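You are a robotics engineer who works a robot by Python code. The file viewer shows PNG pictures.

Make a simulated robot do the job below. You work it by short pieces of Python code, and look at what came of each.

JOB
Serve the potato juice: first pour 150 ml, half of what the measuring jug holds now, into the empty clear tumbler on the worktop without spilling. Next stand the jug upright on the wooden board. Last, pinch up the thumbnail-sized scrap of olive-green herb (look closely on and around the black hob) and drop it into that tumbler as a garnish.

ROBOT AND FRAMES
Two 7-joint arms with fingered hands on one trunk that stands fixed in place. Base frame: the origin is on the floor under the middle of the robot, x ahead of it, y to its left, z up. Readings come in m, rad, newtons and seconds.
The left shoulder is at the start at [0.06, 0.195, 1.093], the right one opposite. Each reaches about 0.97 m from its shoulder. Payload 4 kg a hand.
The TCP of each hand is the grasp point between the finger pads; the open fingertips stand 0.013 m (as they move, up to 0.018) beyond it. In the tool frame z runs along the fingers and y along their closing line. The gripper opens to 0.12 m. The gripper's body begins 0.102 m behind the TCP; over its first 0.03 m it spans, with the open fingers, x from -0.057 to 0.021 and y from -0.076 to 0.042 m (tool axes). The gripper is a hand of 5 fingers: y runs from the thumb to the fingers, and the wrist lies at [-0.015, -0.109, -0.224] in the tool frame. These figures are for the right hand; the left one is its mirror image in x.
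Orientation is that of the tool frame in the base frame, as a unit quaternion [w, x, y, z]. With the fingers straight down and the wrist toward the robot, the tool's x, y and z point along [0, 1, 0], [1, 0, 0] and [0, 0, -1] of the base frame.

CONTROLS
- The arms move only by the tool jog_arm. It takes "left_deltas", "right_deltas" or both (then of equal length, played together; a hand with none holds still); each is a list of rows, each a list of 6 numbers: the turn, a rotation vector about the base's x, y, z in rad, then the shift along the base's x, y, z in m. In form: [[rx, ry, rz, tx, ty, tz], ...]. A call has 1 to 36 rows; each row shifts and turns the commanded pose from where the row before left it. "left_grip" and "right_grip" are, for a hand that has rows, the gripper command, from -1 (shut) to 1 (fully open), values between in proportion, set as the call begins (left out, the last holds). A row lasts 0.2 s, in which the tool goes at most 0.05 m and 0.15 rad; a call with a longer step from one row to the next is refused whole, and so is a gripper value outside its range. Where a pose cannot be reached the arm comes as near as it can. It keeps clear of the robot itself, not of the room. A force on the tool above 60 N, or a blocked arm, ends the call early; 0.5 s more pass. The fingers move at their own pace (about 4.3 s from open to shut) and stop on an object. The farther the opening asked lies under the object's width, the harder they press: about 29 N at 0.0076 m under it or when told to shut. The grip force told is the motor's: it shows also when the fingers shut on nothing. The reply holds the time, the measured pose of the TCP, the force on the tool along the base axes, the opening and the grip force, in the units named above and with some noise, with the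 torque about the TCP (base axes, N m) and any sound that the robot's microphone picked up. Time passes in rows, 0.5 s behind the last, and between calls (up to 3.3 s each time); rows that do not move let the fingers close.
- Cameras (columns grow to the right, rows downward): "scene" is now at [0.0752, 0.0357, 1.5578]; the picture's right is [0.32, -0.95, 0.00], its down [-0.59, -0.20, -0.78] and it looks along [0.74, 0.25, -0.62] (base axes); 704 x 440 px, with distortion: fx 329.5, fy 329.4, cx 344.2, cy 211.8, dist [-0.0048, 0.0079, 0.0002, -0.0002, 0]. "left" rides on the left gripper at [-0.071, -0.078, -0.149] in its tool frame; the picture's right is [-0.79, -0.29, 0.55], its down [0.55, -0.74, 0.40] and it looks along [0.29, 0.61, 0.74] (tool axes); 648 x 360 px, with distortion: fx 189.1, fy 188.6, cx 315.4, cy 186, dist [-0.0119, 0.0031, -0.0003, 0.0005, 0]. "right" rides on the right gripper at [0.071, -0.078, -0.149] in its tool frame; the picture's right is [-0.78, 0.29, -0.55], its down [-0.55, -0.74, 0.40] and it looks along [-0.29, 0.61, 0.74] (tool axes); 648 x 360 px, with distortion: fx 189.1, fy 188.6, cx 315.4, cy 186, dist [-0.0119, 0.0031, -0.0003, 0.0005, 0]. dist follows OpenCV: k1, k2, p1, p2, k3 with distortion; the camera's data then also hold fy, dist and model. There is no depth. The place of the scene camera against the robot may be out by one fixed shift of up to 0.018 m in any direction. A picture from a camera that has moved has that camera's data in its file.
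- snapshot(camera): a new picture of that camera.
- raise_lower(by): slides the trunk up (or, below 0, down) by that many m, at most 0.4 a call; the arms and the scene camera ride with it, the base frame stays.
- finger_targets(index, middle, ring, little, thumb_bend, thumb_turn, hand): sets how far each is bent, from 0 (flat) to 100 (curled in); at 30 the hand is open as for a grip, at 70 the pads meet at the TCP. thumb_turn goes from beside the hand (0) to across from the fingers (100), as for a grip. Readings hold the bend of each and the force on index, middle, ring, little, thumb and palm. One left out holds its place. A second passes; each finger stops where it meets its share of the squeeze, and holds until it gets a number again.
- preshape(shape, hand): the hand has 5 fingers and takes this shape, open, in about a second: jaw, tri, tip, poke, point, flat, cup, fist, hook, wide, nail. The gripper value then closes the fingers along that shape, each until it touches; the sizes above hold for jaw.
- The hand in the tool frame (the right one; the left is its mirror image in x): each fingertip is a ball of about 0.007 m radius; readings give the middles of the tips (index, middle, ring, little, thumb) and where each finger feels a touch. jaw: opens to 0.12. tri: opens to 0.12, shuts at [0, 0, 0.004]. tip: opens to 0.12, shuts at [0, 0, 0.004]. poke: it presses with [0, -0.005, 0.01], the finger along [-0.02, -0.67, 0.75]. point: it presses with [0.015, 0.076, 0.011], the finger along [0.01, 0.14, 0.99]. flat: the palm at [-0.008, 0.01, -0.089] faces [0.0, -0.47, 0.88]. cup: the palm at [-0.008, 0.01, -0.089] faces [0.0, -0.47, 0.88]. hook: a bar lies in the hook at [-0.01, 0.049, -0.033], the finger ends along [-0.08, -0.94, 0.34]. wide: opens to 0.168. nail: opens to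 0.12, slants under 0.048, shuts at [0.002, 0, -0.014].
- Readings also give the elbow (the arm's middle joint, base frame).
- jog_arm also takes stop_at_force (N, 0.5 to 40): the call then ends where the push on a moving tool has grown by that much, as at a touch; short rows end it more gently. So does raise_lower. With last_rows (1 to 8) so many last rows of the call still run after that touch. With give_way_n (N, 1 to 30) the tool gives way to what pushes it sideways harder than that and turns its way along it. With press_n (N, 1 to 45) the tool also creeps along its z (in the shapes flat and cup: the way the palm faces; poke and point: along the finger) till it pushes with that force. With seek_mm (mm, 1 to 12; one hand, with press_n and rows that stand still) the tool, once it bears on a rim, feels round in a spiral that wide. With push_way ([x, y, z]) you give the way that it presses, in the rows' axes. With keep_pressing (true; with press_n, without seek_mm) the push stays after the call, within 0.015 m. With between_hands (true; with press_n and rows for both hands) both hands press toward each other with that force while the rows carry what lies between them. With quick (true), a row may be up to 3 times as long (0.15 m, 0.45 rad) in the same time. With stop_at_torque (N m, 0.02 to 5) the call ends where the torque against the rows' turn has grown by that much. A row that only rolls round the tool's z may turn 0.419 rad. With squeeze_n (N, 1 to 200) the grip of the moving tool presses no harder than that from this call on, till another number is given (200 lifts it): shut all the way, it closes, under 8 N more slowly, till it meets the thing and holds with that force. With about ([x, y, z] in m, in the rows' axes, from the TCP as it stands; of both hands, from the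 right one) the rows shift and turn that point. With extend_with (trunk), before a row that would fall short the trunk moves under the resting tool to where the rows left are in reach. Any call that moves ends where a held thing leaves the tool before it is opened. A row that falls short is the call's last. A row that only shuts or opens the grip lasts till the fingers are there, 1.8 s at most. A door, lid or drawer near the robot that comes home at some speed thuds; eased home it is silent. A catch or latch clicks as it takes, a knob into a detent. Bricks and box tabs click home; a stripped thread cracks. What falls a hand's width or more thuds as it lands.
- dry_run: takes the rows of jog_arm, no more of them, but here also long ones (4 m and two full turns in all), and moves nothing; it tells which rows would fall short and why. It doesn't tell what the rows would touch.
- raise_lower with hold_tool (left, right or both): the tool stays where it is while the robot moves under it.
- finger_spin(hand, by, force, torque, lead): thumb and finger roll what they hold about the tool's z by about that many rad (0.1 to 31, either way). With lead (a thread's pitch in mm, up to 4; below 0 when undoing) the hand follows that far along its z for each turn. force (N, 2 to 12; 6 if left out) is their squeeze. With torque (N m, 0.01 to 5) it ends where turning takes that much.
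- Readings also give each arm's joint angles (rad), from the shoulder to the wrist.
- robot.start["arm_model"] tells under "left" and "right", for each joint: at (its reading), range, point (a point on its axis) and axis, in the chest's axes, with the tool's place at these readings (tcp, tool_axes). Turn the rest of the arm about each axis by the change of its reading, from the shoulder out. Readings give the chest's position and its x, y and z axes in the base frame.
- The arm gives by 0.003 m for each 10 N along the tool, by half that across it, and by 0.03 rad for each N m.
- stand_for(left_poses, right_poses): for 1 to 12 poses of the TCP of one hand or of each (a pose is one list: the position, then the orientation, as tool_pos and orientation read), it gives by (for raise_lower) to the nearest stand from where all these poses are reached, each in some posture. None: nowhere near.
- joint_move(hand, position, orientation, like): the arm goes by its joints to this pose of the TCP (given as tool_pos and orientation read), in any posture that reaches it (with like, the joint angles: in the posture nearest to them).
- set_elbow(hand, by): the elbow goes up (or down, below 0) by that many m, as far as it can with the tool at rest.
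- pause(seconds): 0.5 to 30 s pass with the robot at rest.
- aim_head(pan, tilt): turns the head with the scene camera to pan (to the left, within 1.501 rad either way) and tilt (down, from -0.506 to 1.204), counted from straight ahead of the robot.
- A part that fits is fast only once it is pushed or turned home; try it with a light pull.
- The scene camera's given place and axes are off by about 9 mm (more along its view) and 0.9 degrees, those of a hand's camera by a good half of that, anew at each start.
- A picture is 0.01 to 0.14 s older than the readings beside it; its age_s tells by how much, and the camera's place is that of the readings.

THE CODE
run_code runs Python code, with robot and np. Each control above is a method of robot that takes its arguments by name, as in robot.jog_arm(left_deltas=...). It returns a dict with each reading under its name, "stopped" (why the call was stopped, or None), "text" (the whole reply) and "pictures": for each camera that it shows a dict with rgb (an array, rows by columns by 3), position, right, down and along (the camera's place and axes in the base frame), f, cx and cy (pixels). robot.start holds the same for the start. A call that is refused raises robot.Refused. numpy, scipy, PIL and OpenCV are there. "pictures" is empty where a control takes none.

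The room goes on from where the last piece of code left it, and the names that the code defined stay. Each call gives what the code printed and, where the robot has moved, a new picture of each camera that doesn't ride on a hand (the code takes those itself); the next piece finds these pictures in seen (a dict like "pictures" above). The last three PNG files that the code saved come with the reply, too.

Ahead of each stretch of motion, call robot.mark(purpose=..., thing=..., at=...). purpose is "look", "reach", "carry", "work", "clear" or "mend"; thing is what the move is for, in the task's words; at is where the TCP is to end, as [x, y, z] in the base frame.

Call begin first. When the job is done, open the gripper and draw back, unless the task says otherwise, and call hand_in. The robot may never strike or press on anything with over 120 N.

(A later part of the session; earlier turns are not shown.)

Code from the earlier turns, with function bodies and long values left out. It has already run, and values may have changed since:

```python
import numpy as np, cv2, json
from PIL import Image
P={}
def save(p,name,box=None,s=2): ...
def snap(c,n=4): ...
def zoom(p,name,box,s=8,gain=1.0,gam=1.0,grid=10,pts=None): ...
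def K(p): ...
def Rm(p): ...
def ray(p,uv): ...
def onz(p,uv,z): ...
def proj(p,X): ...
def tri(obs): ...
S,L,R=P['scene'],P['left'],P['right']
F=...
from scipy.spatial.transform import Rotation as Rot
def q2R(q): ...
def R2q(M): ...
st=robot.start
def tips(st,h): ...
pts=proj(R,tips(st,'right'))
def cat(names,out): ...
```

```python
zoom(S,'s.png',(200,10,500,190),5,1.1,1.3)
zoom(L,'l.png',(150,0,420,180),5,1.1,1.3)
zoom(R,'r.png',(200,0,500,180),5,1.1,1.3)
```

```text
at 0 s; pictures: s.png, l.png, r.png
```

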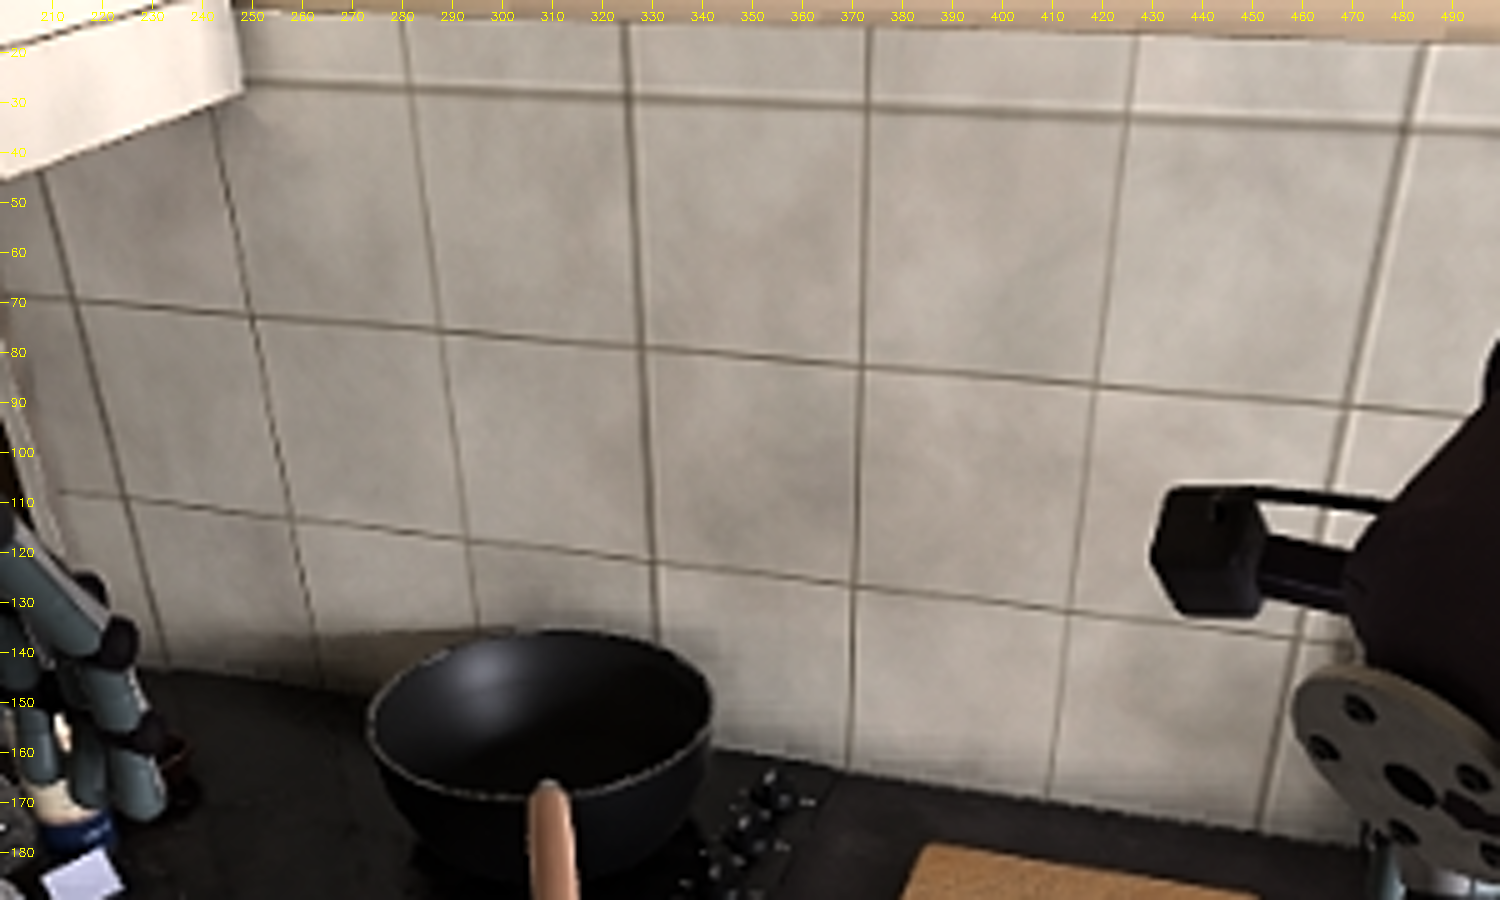

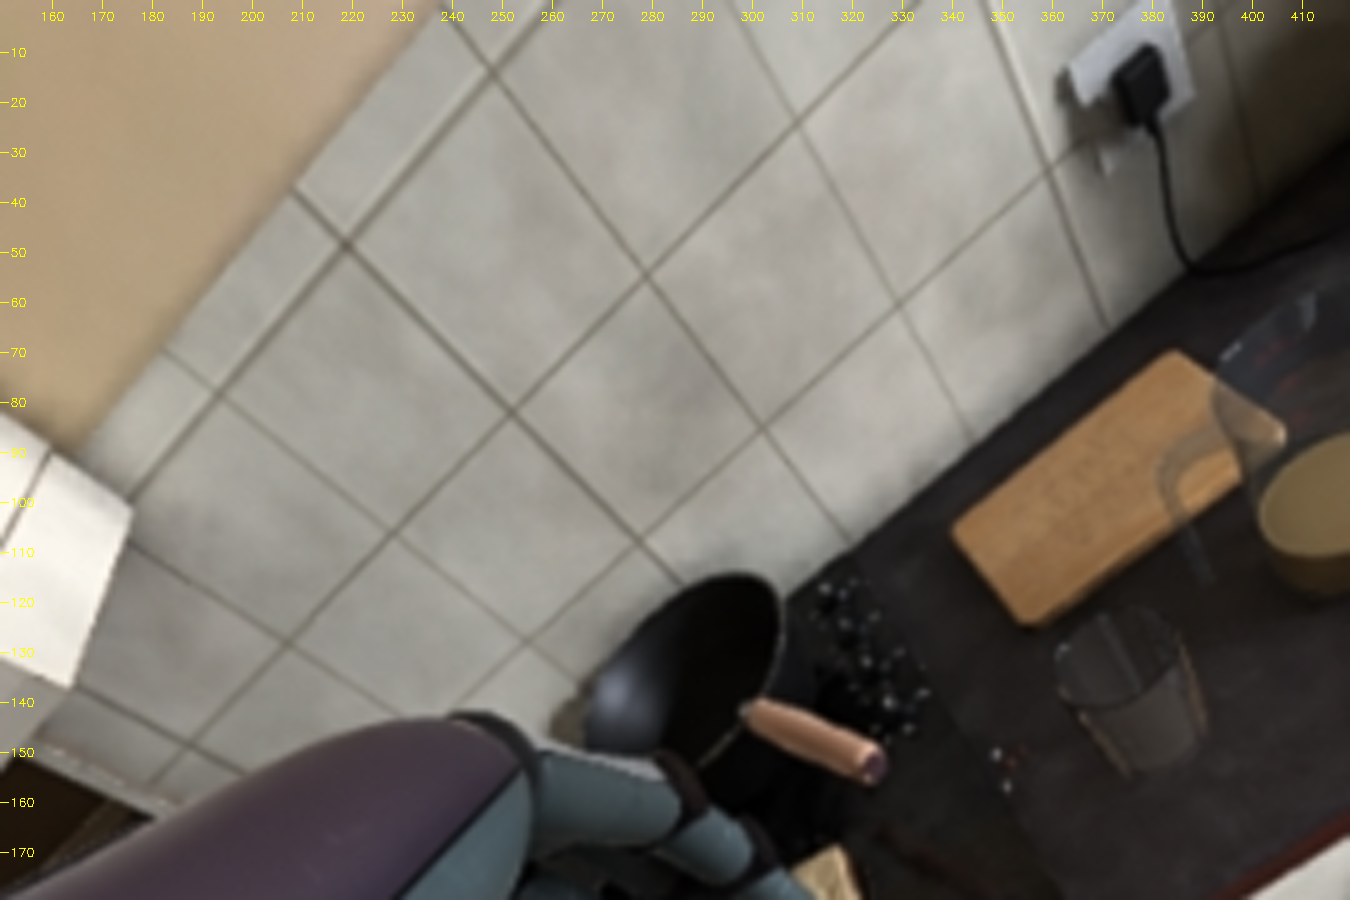

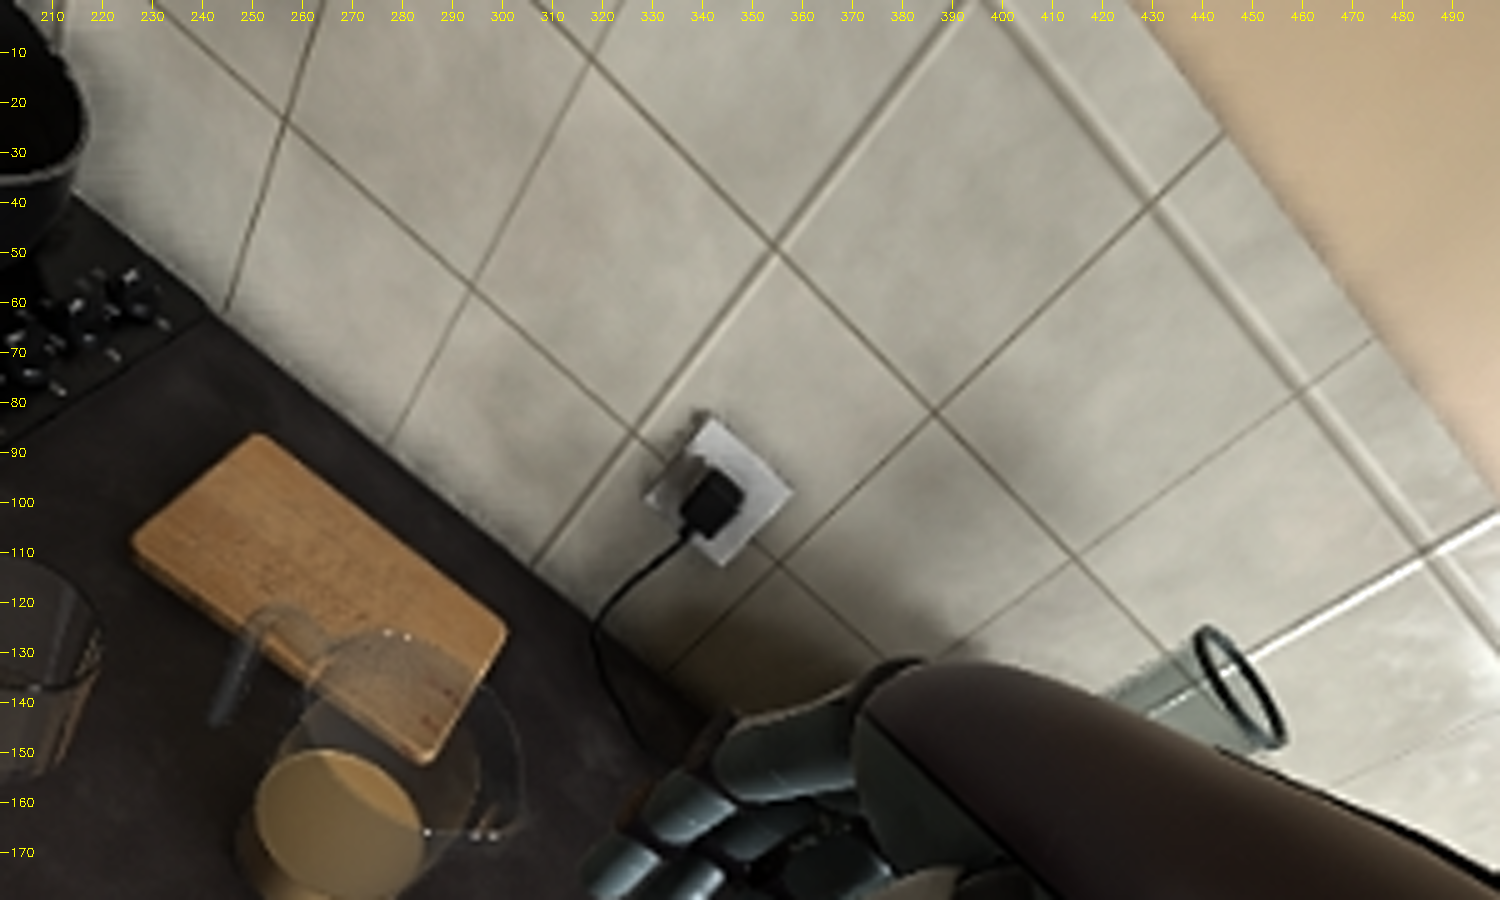

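```python
zoom(S,'s.png',(220,240,540,440),4.5,1.1,1.1)
zoom(L,'l.png',(300,80,580,280),5,1.1,1.1)
zoom(R,'r.png',(0,90,300,290),5,1.1,1.1)
```

```text
at 0 s; pictures: s.png, l.png, r.png
```

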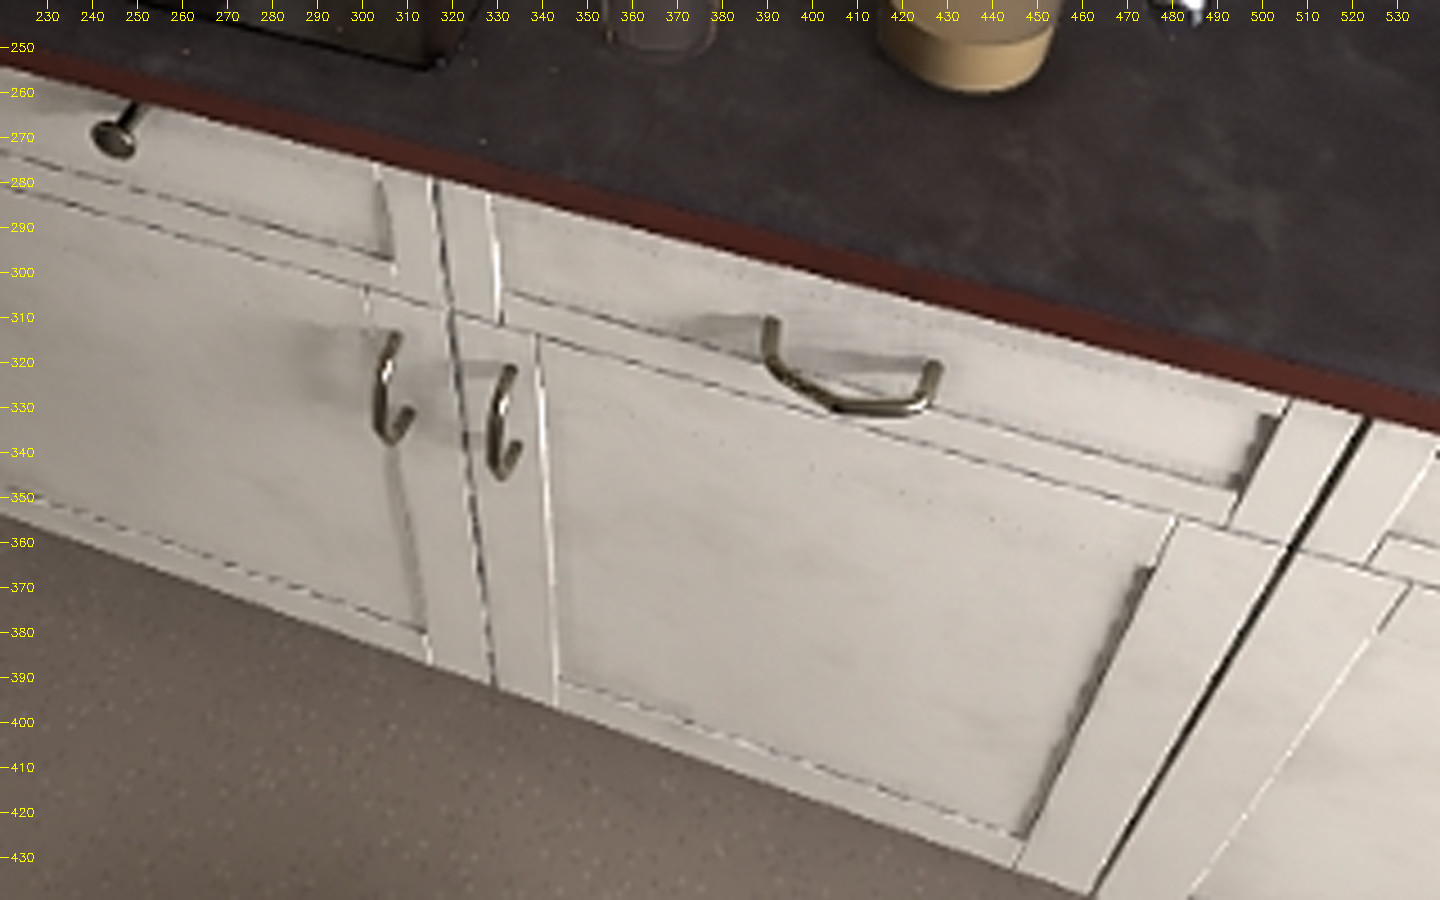

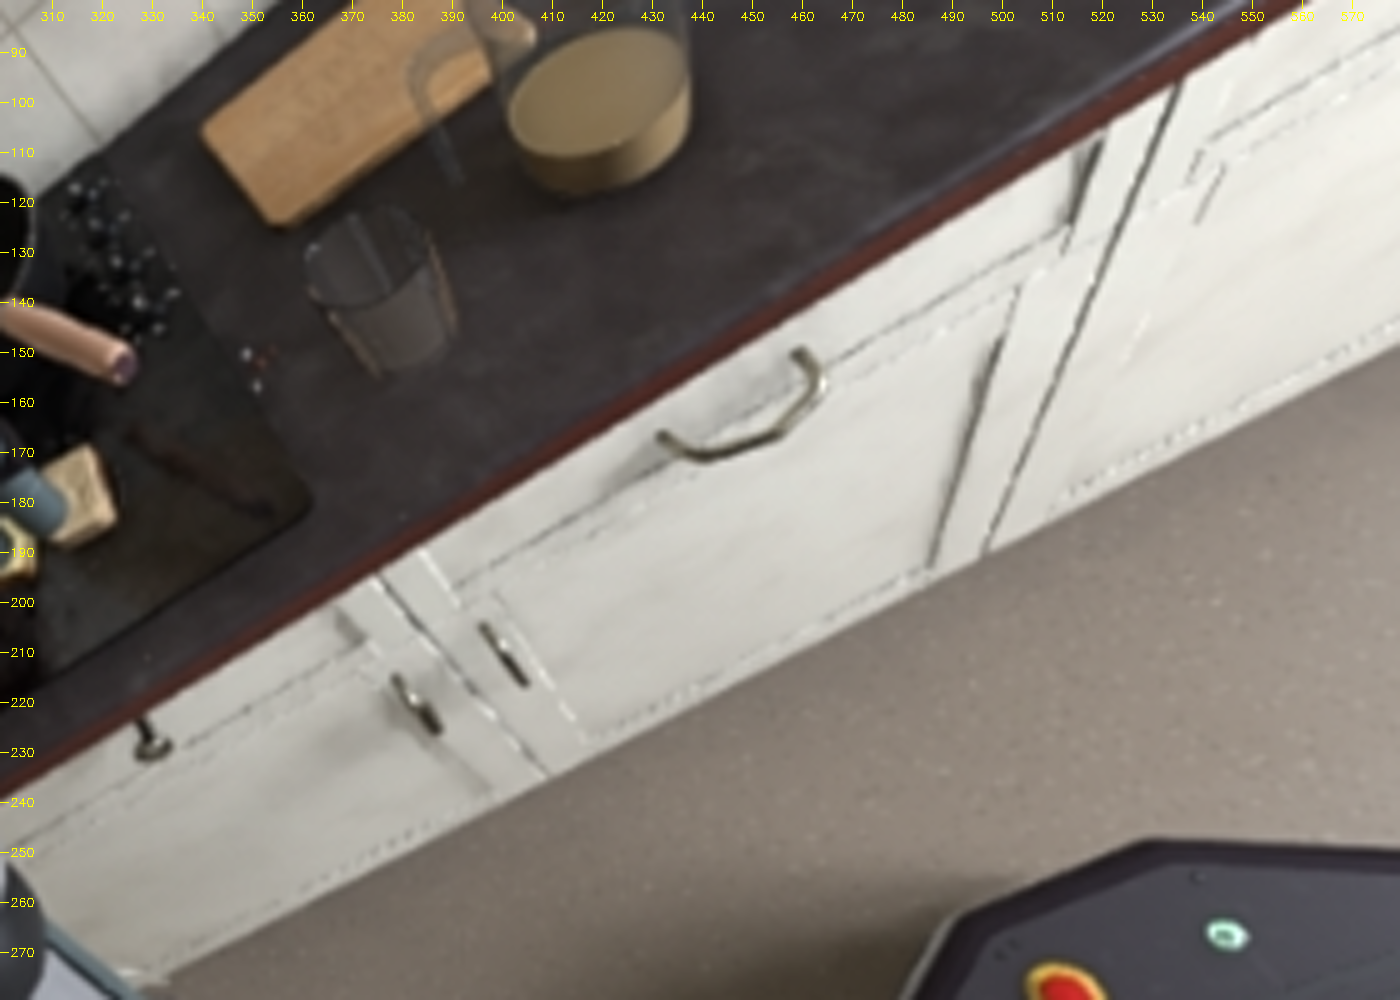

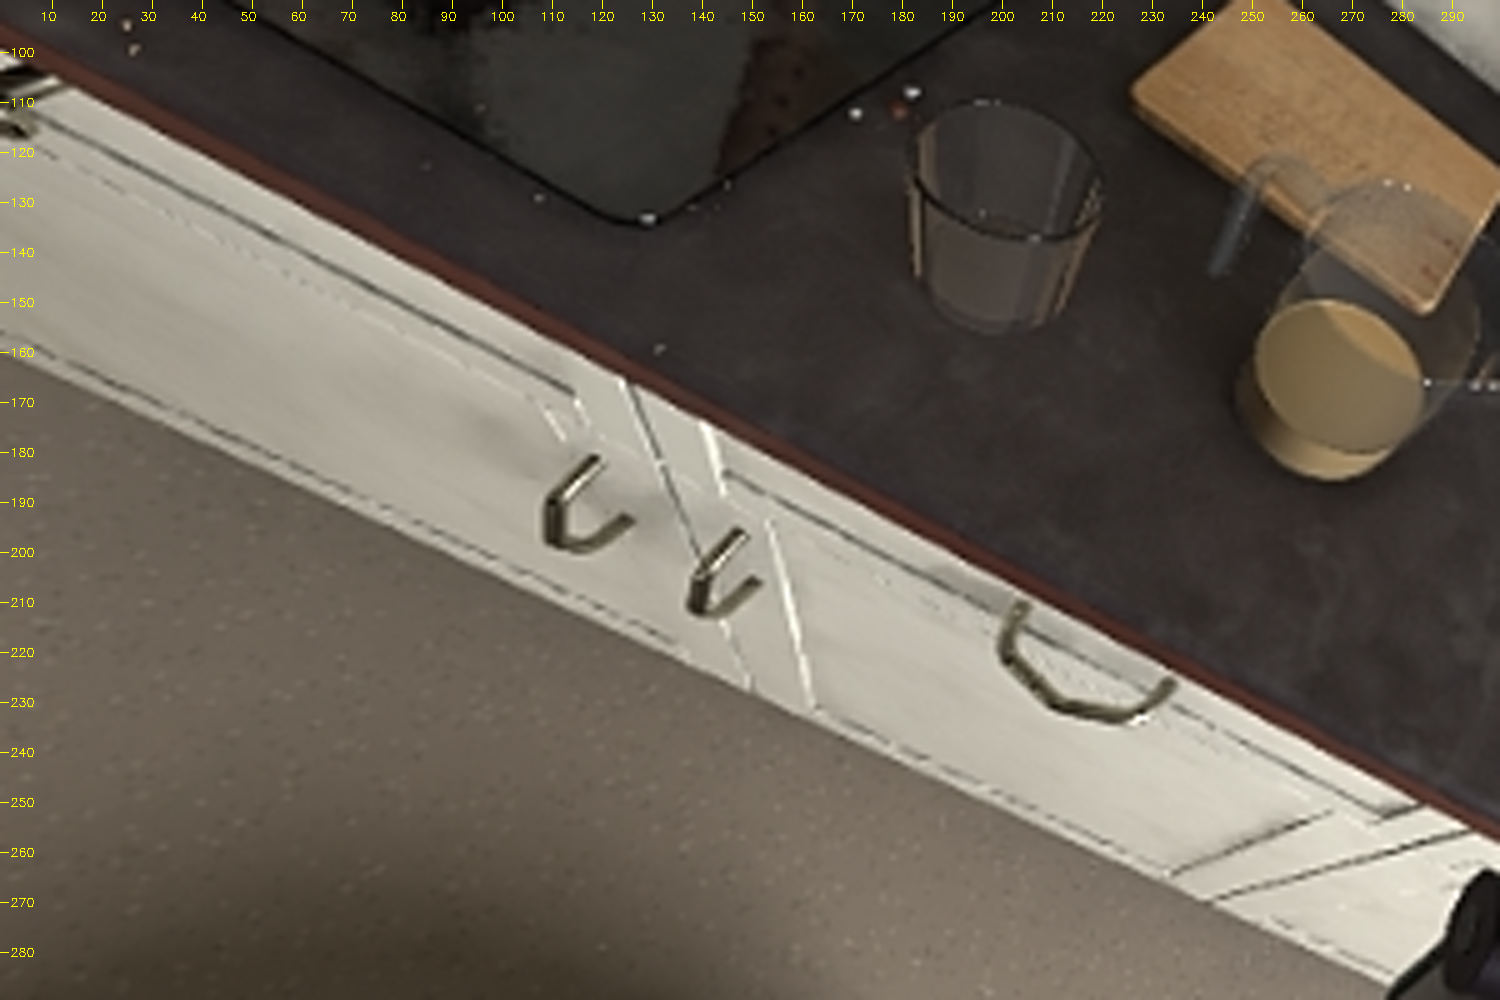

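```python
from scipy.optimize import least_squares
def zp(o,s,X): return (o[0]+X[0]/s-.5,o[1]+X[1]/s-.5)
views={'S0':('scene',S),'L0':('left',L),'R0':('right',R)}
tile=[]
for (c,r),X in {(2,2):(409,89),(3,2):(630,97),(4,2):(868,107),(5,2):(1128,118),(6,2):(1405,129),(0,1):(76,299),(1,1):(252,315),(2,1):(441,331),(3,1):(642,347),(4,1):(862,367),(5,1):(1096,386),(6,1):(1346,407),(0,0):(127,497),(1,0):(293,518),(2,0):(468,540),(3,0):(653,562),(4,0):(856,586),(5,0):(1070,611),(6,0):(1298,637)}.items(): tile.append(('S0',c,r,zp((200,10),5,X)))
for (c,r),X in {(2,2):(220,394),(3,2):(346,245),(4,2):(492,72),(0,1):(189,745),(1,1):(288,645),(2,1):(394,534),(3,1):(512,412),(4,1):(647,276),(5,1):(797,123),(2,0):(526,641),(3,0):(638,539),(4,0):(763,428),(5,0):(899,305),(6,0):(1047,171)}.items(): tile.append(('L0',c,r,zp((150,0),5,X)))
for (c,r),X in {(4,0):(286,122),(5,0):(471,285),(6,0):(634,430),(7,0):(779,562),(5,1):(591,60),(6,1):(773,245),(7,1):(935,411),(8,1):(1075,557),(7,2):(1150,203),(8,2):(1302,390)}.items(): tile.append(('R0',c,r,zp((200,0),5,X)))
OB={}
for k,v in F.items(): OB[k]=[(n,uv,.4 if k in('w1','w2','red') else .9) for n,uv in zip(['S0','L0','R0'],v)]
cab={'hl':[(771,319),(662,436),(1023,605)],'hr':[(934,363),(797,352),(1171,682)],'d1':[(496,688),(548,778),(752,690)],'d2':[(1092,895),(984,556),(1203,901)],'At':[(396,335),(396,679),(598,459)],'Bt':[(511,368),(484,626),(742,533)]}
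for k,v in cab.items(): OB[k]=[('S0',zp((220,240),4.5,v[0]),.7),('L0',zp((300,80),5,v[1]),.7),('R0',zp((0,90),5,v[2]),.7)]
OB['crumb']=[('S0',zp((220,240),4.5,(483,141)),.4),('L0',zp((330,45),8,(404,1105)),.4),('R0',zp((0,90),5,(659,348)),.4)]
tl,tr=tips(st,'left'),tips(st,'right')
known=[('S0',tl[0],(227.3,167.5),2),('S0',tl[1],(217.5,166.5),2),('S0',tl[2],(207.3,161),2),('S0',tl[4],(158,222),3),('S0',tr[0],(477,187),2),('S0',tr[4],(481,242),3),
('L0',tl[0],(307.5,181),1.5),('L0',tl[1],(296.5,189),1.5),('L0',tl[2],(283.5,194.5),1.5),('L0',tl[4],(347.5,315),3),
('R0',tr[0],(321.3,174),1.5),('R0',tr[1],(332,182),1.5),('R0',tr[2],(344.5,186.7),1.5),('R0',tr[4],(283,299),3)]
ci={'scene':0,'left':1,'right':2}
def corr(p,cam,x=None):
    x=CAL if x is None else x
    e=x[6*ci[cam]:6*ci[cam]+6]; M=Rm(p)
    U,_,V=np.linalg.svd(M);M=U@V
    q=dict(p); q['position']=np.array(p['position'])+M.T@e[3:]
    M2=Rot.from_rotvec(e[:3]).as_matrix()@M
    q['right'],q['down'],q['along']=M2
    return q
flat=['w1','w2','red','crumb']
extra=lambda x,X:[]
def BA():
    global CAL,XP,TW
    keys=list(OB)
    X0=[tri([(views[n][1],uv) for n,uv,s in OB[k]])[0] for k in keys]
    x0=np.r_[np.zeros(18),1.13,0,[.9-.15*i for i in range(9)],1.03,1.18,1.33,0.9,np.ravel(X0)]
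    def res(x):
        V={n:corr(p,c,x) for n,(c,p) in views.items()}
        r=[x[0:3]/.012,x[3:6]/.012,x[6:9]/.007,x[9:12]/.004,x[12:15]/.007,x[15:18]/.004]
        for n,c,rw,uv in tile:
            y=x[20+c]; r.append((proj(V[n],[x[18]+x[19]*y,y,x[29+rw]])[0]-uv)/.4)
        X=dict(zip(keys,x[33:].reshape(-1,3)))
        for k in keys:
            for n,uv,s in OB[k]: r.append((proj(V[n],X[k])[0]-uv)/s)
        for k in flat: r.append([(X[k][2]-x[32])/.002])
        for n,Xk,uv,s in known: r.append((proj(V[n],Xk)[0]-uv)/s)
        r.append(extra(x,X))
        return np.concatenate(r)
    o=least_squares(res,x0,loss='soft_l1',x_scale=.01)
    CAL=o.x[:18];XP=dict(zip(keys,o.x[33:].reshape(-1,3)));TW=o.x[18:33]
    sd=np.sqrt(np.diag(np.linalg.inv(o.jac.T@o.jac)))
    print('rms',np.sqrt(np.mean(o.fun**2)),np.abs(o.fun).max());print(CAL.reshape(3,6));print(sd[:18].reshape(3,6));print(TW,sd[32:36])
    for k in keys: print(k,XP[k])
    return o
o=BA()
print(o.fun[-28:].reshape(-1,2))
```

```text
rms 0.419752502718248 1.5131513850016665
[[ 0.0123  0.0178 -0.0182 -0.0093  0.0031 -0.001 ]
 [-0.001  -0.0008  0.0015  0.0005 -0.0034 -0.0015]
 [ 0.0038 -0.0036 -0.0064  0.0003  0.0031 -0.0035]]
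[[0.0042 0.0036 0.0028 0.0026 0.0025 0.0027]
 [0.0043 0.0029 0.003  0.0012 0.0014 0.0021]
 [0.0044 0.0034 0.0035 0.0013 0.0013 0.0024]]
[ 1.1418 -0.      0.9312  0.7778  0.6254  0.4735  0.3196  0.1668  0.0162
 -0.1377 -0.2914  1.0465  1.1997  1.3513  0.8979] [0.0058 0.0056 0.0022 0.006 ]
w1 [0.7827 0.3109 0.8977]
w2 [0.7495 0.3178 0.8979]
red [0.7663 0.3061 0.8983]
b_fl [1.0378 0.2377 0.9093]
b_fr [1.0358 0.0031 0.911 ]
b_nl [0.8727 0.2378 0.904 ]
b_nr [0.8578 0.0066 0.9156]
spout [ 0.7394 -0.0399  1.0429]
hend [0.7723 0.1243 0.928 ]
liq [0.7477 0.033  0.945 ]
tumtop [0.702  0.2105 0.9949]
hl [0.5989 0.1092 0.7811]
hr [0.6006 0.0125 0.7787]
d1 [0.5978 0.3269 0.1036]
d2 [ 0.595  -0.2042  0.1144]
At [0.5966 0.3679 0.6495]
Bt [0.5962 0.2815 0.651 ]
crumb [0.5867 0.2831 0.8975]
[[-0.0345  0.1399]
 [-0.2679 -0.0735]
 [-0.0824 -0.0374]
 [-0.7651  0.2518]
 [ 0.3353 -0.5903]
 [-0.2632 -0.578 ]
 [ 0.2389 -0.1168]
 [ 0.1847  0.214 ]
 [-0.2263 -0.3219]
 [-0.1937 -0.664 ]
 [-0.2066  0.1572]
 [-0.1804 -0.0418]
 [ 0.7045  0.6338]
 [-0.2609  0.3865]]
at 0 s; pictures: none, as the robot has not moved
```

```python
Sc,Lc,Rc=corr(S,'scene'),corr(L,'left'),corr(R,'right')
zs=lambda l:[(Sc,zp((325,170),9,X)) for X in l]
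zl=lambda l:[(Lc,zp((330,45),8,X)) for X in l]
zr=lambda l:[(Rc,zp((160,75),9,X)) for X in l]
def fitc(obs,x0,zfix=None):
    def res(x): 
        z=x[2] if zfix is None else zfix
        return [np.linalg.norm(onz(p,uv,z)[:2]-x[:2])-x[3] for p,uv in obs]
    o=least_squares(res,x0);return o.x,np.round(o.fun*1000,1)
liq=zs([(825,585),(870,515),(985,483),(1100,513),(1174,620),(1130,690),(1020,717),(900,688)])+zl([(574,465),(640,370),(770,322),(858,380),(800,478),(665,530)])+zr([(818,780),(860,700),(945,674),(1060,725),(1124,850),(1090,920),(1010,952),(880,895)])
print('liq',*fitc(liq,[.75,.03,.945,.05]))
bot=zs([(850,760),(920,802),(1010,817),(1090,795),(1135,755)])+zl([(620,572),(690,592),(780,570),(850,510)])+zr([(830,935),(890,985),(960,1000),(1030,977)])
print('bot',*fitc(bot,[.75,.03,.9,.05]))
print('bot',*fitc(bot,[.75,.03,.9,.05],.902))
rim=zs([(845,310),(875,248),(963,208),(1060,202),(1170,232),(880,392),(960,443)])+zl([(500,275),(530,203),(600,140),(530,340),(760,285)])+zr([(905,590),(945,500),(1058,462),(1150,495),(1240,575),(925,680)])
print('rim',*fitc(rim,[.75,.03,1.04,.055]))
tr_=zs([(243,460),(280,395),(380,367),(470,390),(514,455),(480,518),(380,543),(290,522)])+zl([(247,705),(280,655),(380,607),(445,650),(410,730),(320,770),(265,755)])+zr([(190,400),(235,345),(330,318),(450,347),(545,470),(520,545),(425,566),(300,535),(215,470)])
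print('trim',*fitc(tr_,[.70,.21,1.0,.04]))
tb=zs([(280,725),(330,752),(385,758),(440,748),(480,718)])+zr([(225,670),(280,722),(350,738),(420,727),(465,700)])
print('tbot',*fitc(tb,[.70,.21,.9,.035],.898))
for k,o_ in {'htop':zs([(775,262)])+zl([(445,365)])+zr([(855,425)]),'hknee':zs([(714,320)])+zl([(428,420)])+zr([(812,470)]),'hroot':zs([(842,295)])+zl([(510,340)])+zr([(935,495)]),'hend':zs([(700,528)])+zl([(492,572)])+zr([(746,628)])}.items(): print(k,*tri(o_))
print('herb',onz(Sc,(222.3,207),.903))
for k,uv in {'tub_r':(206,207),'tub_n':(179,224),'card':(213,193.5),'card2':(224.7,187),'toast':(252.5,212),'toast2':(262,218.5),'edge':(300,270),'edge2':(600,346),'hobc':(316,255),'jar':(216,181),'blender':(560,222),'blender2':(595,238)}.items(): print(k,onz(Sc,uv,.902))
print('panhandle',tri([(Sc,(311,196)),(Rc,(132.5,58.5)),(Lc,(324.5,152.2))]))
print('cab',tri([(Sc,(248,27.5)),(Lc,(176,101.5))]),tri([(Sc,(199.5,45.5)),(Lc,(164,137))]))
```

```text
liq [0.7528 0.0324 0.9423 0.051 ] [-0.1 -2.2  0.6  2.1 -0.6 -1.7 -1.1  1.   0.9 -0.9  0.6 -0.4 -0.3  1.6
  0.9 -0.8 -0.2 -1.1  0.8  0.2  1.2 -0.6]
bot [0.7513 0.0326 0.9014 0.0493] [ 0.9  0.6 -0.  -1.4 -0.4  0.1 -0.4  0.4  0.3 -2.   0.3  0.7  0.8]
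bot [0.7509 0.0328 0.8998 0.0494] [ 0.9  0.7  0.1 -1.2 -0.4  0.1 -0.3  0.5  0.3 -2.1  0.2  0.7  0.7]
rim [0.7526 0.0313 1.044  0.0594] [-1.7 -1.1  0.1  2.   1.6 -0.   0.3 -0.4 -0.1 -0.7  2.8 -2.2  0.1 -1.8
  0.6 -0.3 -1.8  2.6]
trim [0.7065 0.211  0.9918 0.0393] [ 1.   0.4  0.5  0.4 -0.7  0.1 -0.3  0.9  1.2 -1.4 -0.4  0.2 -0.5 -1.2
 -0.4  1.2 -1.2 -0.8  0.3 -0.3  2.1 -0.3 -1.   0.4]
tbot [0.7084 0.2119 0.9    0.0358] [ 0.3 -0.5 -1.   0.2  0.7 -0.5  1.5  0.3 -0.9 -0.2]
htop [0.7645 0.1156 1.0413] [array([-1.7, -0.3]), array([ 0.4, -0. ]), array([1.4, 0.7])]
hknee [0.769  0.1263 1.0153] [array([ 0.4, -0.5]), array([1. , 1.2]), array([ 0.2, -1.4])]
hroot [0.7663 0.0919 1.0326] [array([-0.2, -0. ]), array([-0.3, -0.3]), array([-0. ,  0.6])]
hend [0.7721 0.1244 0.9278] [array([0. , 0.3]), array([-0. , -0.2]), array([-0.1, -0.1])]
herb [0.7315 0.702  0.903 ]
tub_r [0.7169 0.7547 0.902 ]
tub_n [0.621  0.7818 0.902 ]
card [0.7875 0.7788 0.902 ]
card2 [0.8329 0.7628 0.902 ]
toast [0.7387 0.5944 0.902 ]
toast2 [0.7193 0.5491 0.902 ]
edge [0.5647 0.3493 0.902 ]
edge2 [ 0.5646 -0.3262  0.902 ]
hobc [0.6263 0.3299 0.902 ]
jar [0.8565 0.8159 0.902 ]
blender [ 0.9652 -0.31    0.902 ]
blender2 [ 0.9188 -0.3904  0.902 ]
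panhandle (array([0.7238, 0.3736, 1.0231]), [array([ 0.3, -0.1]), array([-0.2, -0.5]), array([0.1, 0.3])])
cab (array([1.1389, 0.749 , 1.3468]), [array([0., 0.]), array([-0., -0.])]) (array([0.8653, 0.7298, 1.3509]), [array([0.4, 0.4]), array([-0.5, -0. ])])
at 0 s; pictures: none, as the robot has not moved
```

```python
AM=st['arm_model']
def fk(h,q,chest=None,axes=None):
    m=AM[h]; pts=np.array(m['point']+[m['tcp']],float); ax=np.array(m['axis'],float); T=np.array(m['tool_axes'],float)
    for i in range(7):
        Q=Rot.from_rotvec(ax[i]/np.linalg.norm(ax[i])*(q[i]-m['at'][i])).as_matrix()
        pts[i+1:]=(pts[i+1:]-pts[i])@Q.T+pts[i]; ax[i+1:]=ax[i+1:]@Q.T; T=T@Q.T
    c=np.array(st['chest position'] if chest is None else chest)
    return pts+c,ax,T.T
pts,ax,T=fk('right',st['right_joint angles'])
print(pts,(pts-pts[-1])@T, ax@T)
ln=[pts[5]+ax[5]*t for t in np.arange(-.06,.061,.01)]+[pts[6]+ax[6]*t for t in np.arange(-.12,.061,.01)]+[pts[4]+(pts[5]-pts[4])*t for t in np.arange(0,1,.04)]
zoom(Sc,'s.png',(400,0,704,290),4,2,.6,pts=proj(Sc,ln))
zoom(Sc,'a.png',(0,0,260,240),5,1.6,.6)
zoom(Lc,'l.png',(80,120,380,360),4.5,1.4,.7)
```

```text
[[ 0.0599 -0.1369  0.9377]
 [ 0.0599 -0.194   1.0938]
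 [ 0.0651 -0.2253  1.1946]
 [ 0.1026 -0.2715  1.4369]
 [ 0.1829 -0.1873  1.4633]
 [ 0.3793 -0.0345  1.4756]
 [ 0.4214 -0.0344  1.4197]
 [ 0.488  -0.0193  1.252 ]] [[-0.1188 -0.428   0.314 ]
 [-0.1757 -0.4279  0.1578]
 [-0.2068 -0.4226  0.0569]
 [-0.2525 -0.385  -0.1854]
 [-0.1681 -0.3048 -0.2117]
 [-0.015  -0.1086 -0.2237]
 [-0.0149 -0.0665 -0.1677]
 [ 0.      0.      0.    ]] [[ 0.3416 -0.0002  0.9398]
 [ 0.6717 -0.6993 -0.2444]
 [-0.2948  0.0503 -0.9543]
 [ 0.6305 -0.7401 -0.2338]
 [ 0.772   0.6291  0.0906]
 [ 0.5018 -0.6908  0.5206]
 [-0.0001  0.6018  0.7987]]
at 0 s; pictures: s.png, a.png, l.png
```

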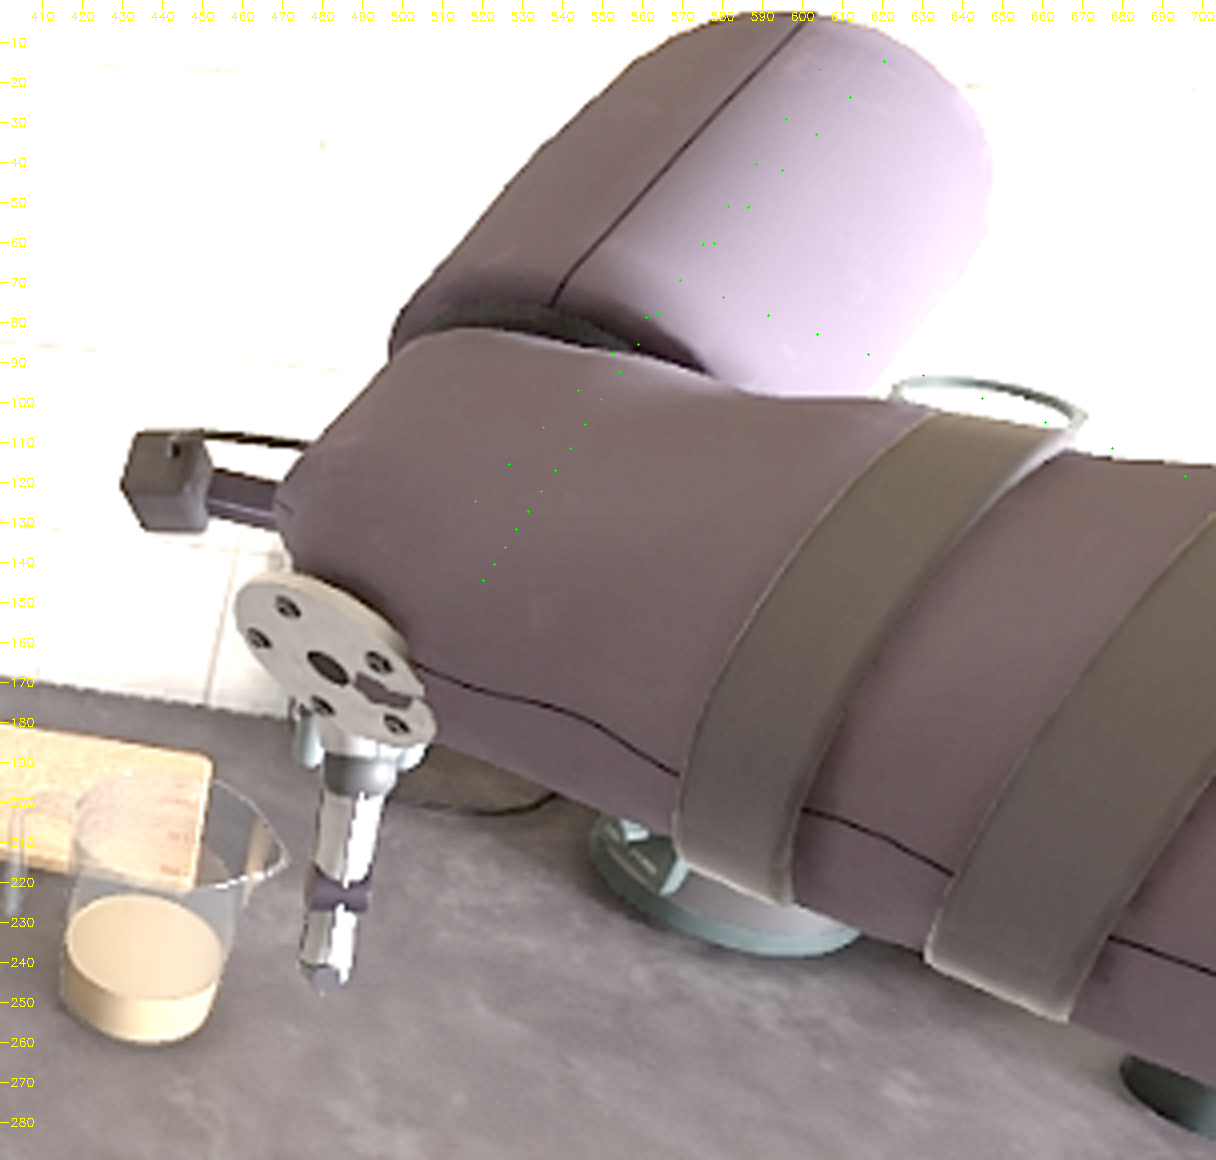

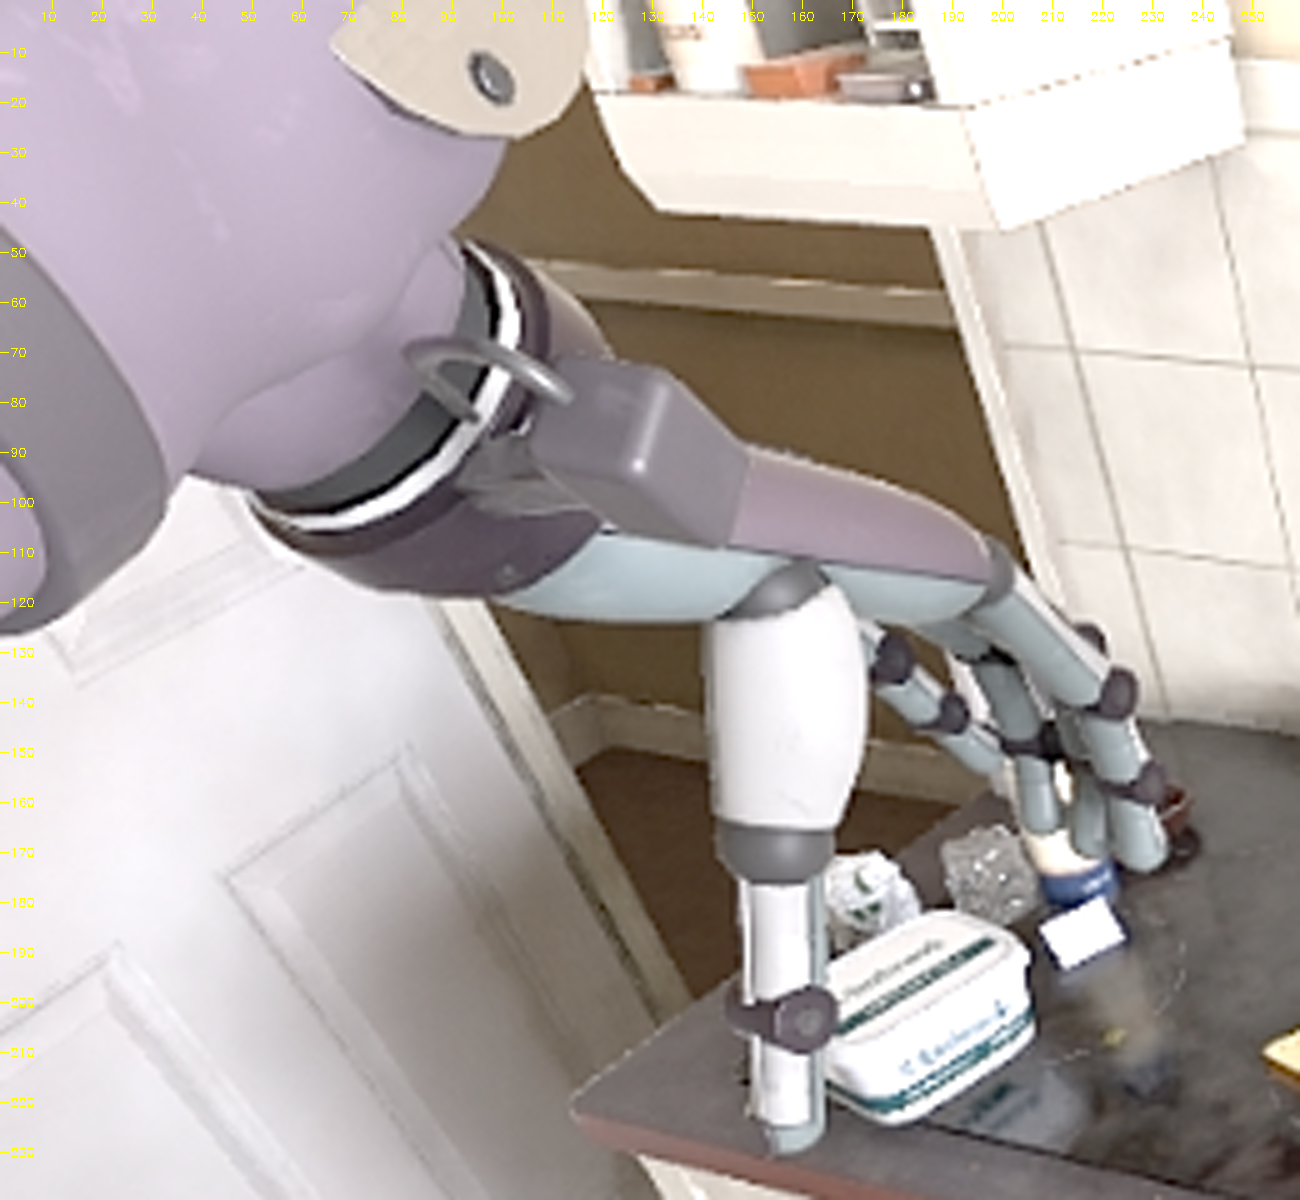

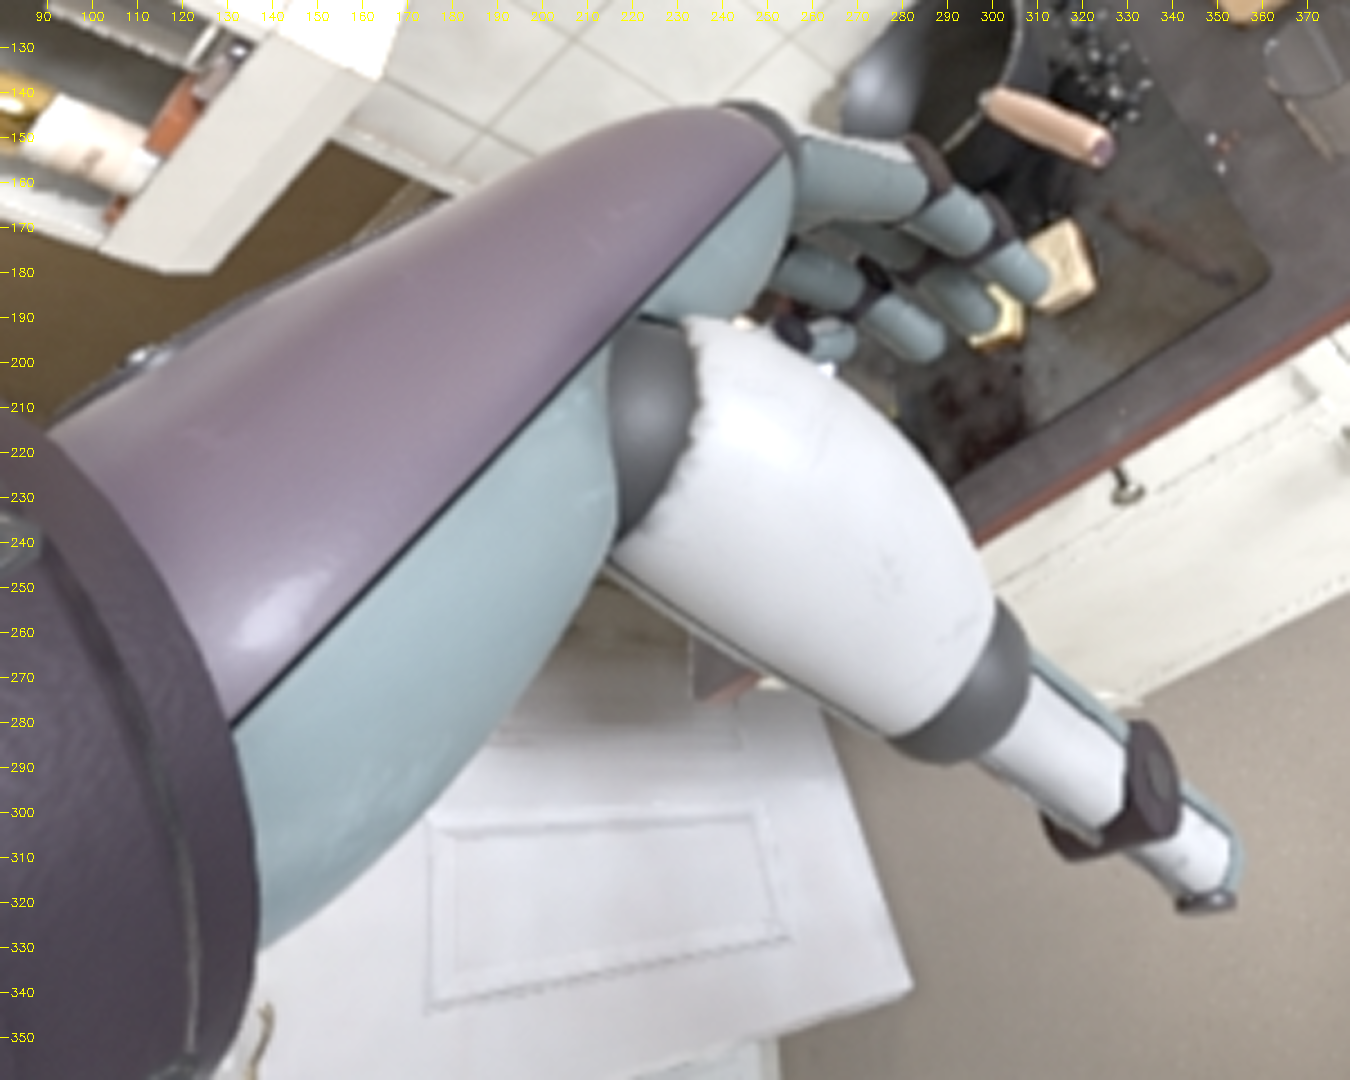

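```python
Tl=q2R(st['left_orientation']);pl=np.array(st['left_tool_pos'])
for k,(a,b) in {'tbase':((778,612),(655,430)),'tmcp':((777,842),(945,682)),'tip_':((783,1018),(1110,800)),'ttip':((790,1120),(1205,870)),'imcp':((975,570),(745,150)),'ipip':((1108,692),(910,180)),'idip':((1135,783),(985,235)),'itip':((1138,843),(1025,280)),'rtip':((1040,810),(917,338))}.items():
    X,e=tri([(Sc,zp((0,0),5,a)),(Lc,zp((80,120),4.5,b))]);print(k,(X-pl)@Tl,e,np.linalg.norm(X-Lc['position']))
```

```text
tbase [-0.0051 -0.0178 -0.1024] [array([ 0.3, -0.1]), array([-0.2,  0.6])] 0.10249008238092022
tmcp [-0.0023 -0.0399 -0.0572] [array([-0.5,  0. ]), array([ 0.4, -0.8])] 0.12377043999692498
tip_ [ 0.0015 -0.0544 -0.0175] [array([-0.3,  0. ]), array([ 0.2, -0.4])] 0.15527367413420068
ttip [-0.0004 -0.0662  0.0037] [array([-0.7,  0.1]), array([ 0.4, -1.1])] 0.17206120403276604
imcp [-0.0116  0.0333 -0.0919] [array([ 0. , -0.1]), array([0.1, 0.1])] 0.13902455176170705
ipip [-0.0072  0.0705 -0.0407] [array([-0.2,  0.4]), array([-0.2, -0.5])] 0.19527392361753643
idip [-0.0064  0.0722 -0.0114] [array([-0.1,  0.1]), array([-0.1, -0.2])] 0.21464207335222377
itip [-0.0044  0.0686  0.0071] [array([-0.1,  0.1]), array([-0. , -0.2])] 0.22547787167774525
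rtip [0.0297 0.0701 0.0023] [array([-0.1,  0.1]), array([-0. , -0.2])] 0.23595176650955138
at 0 s; pictures: none, as the robot has not moved
```

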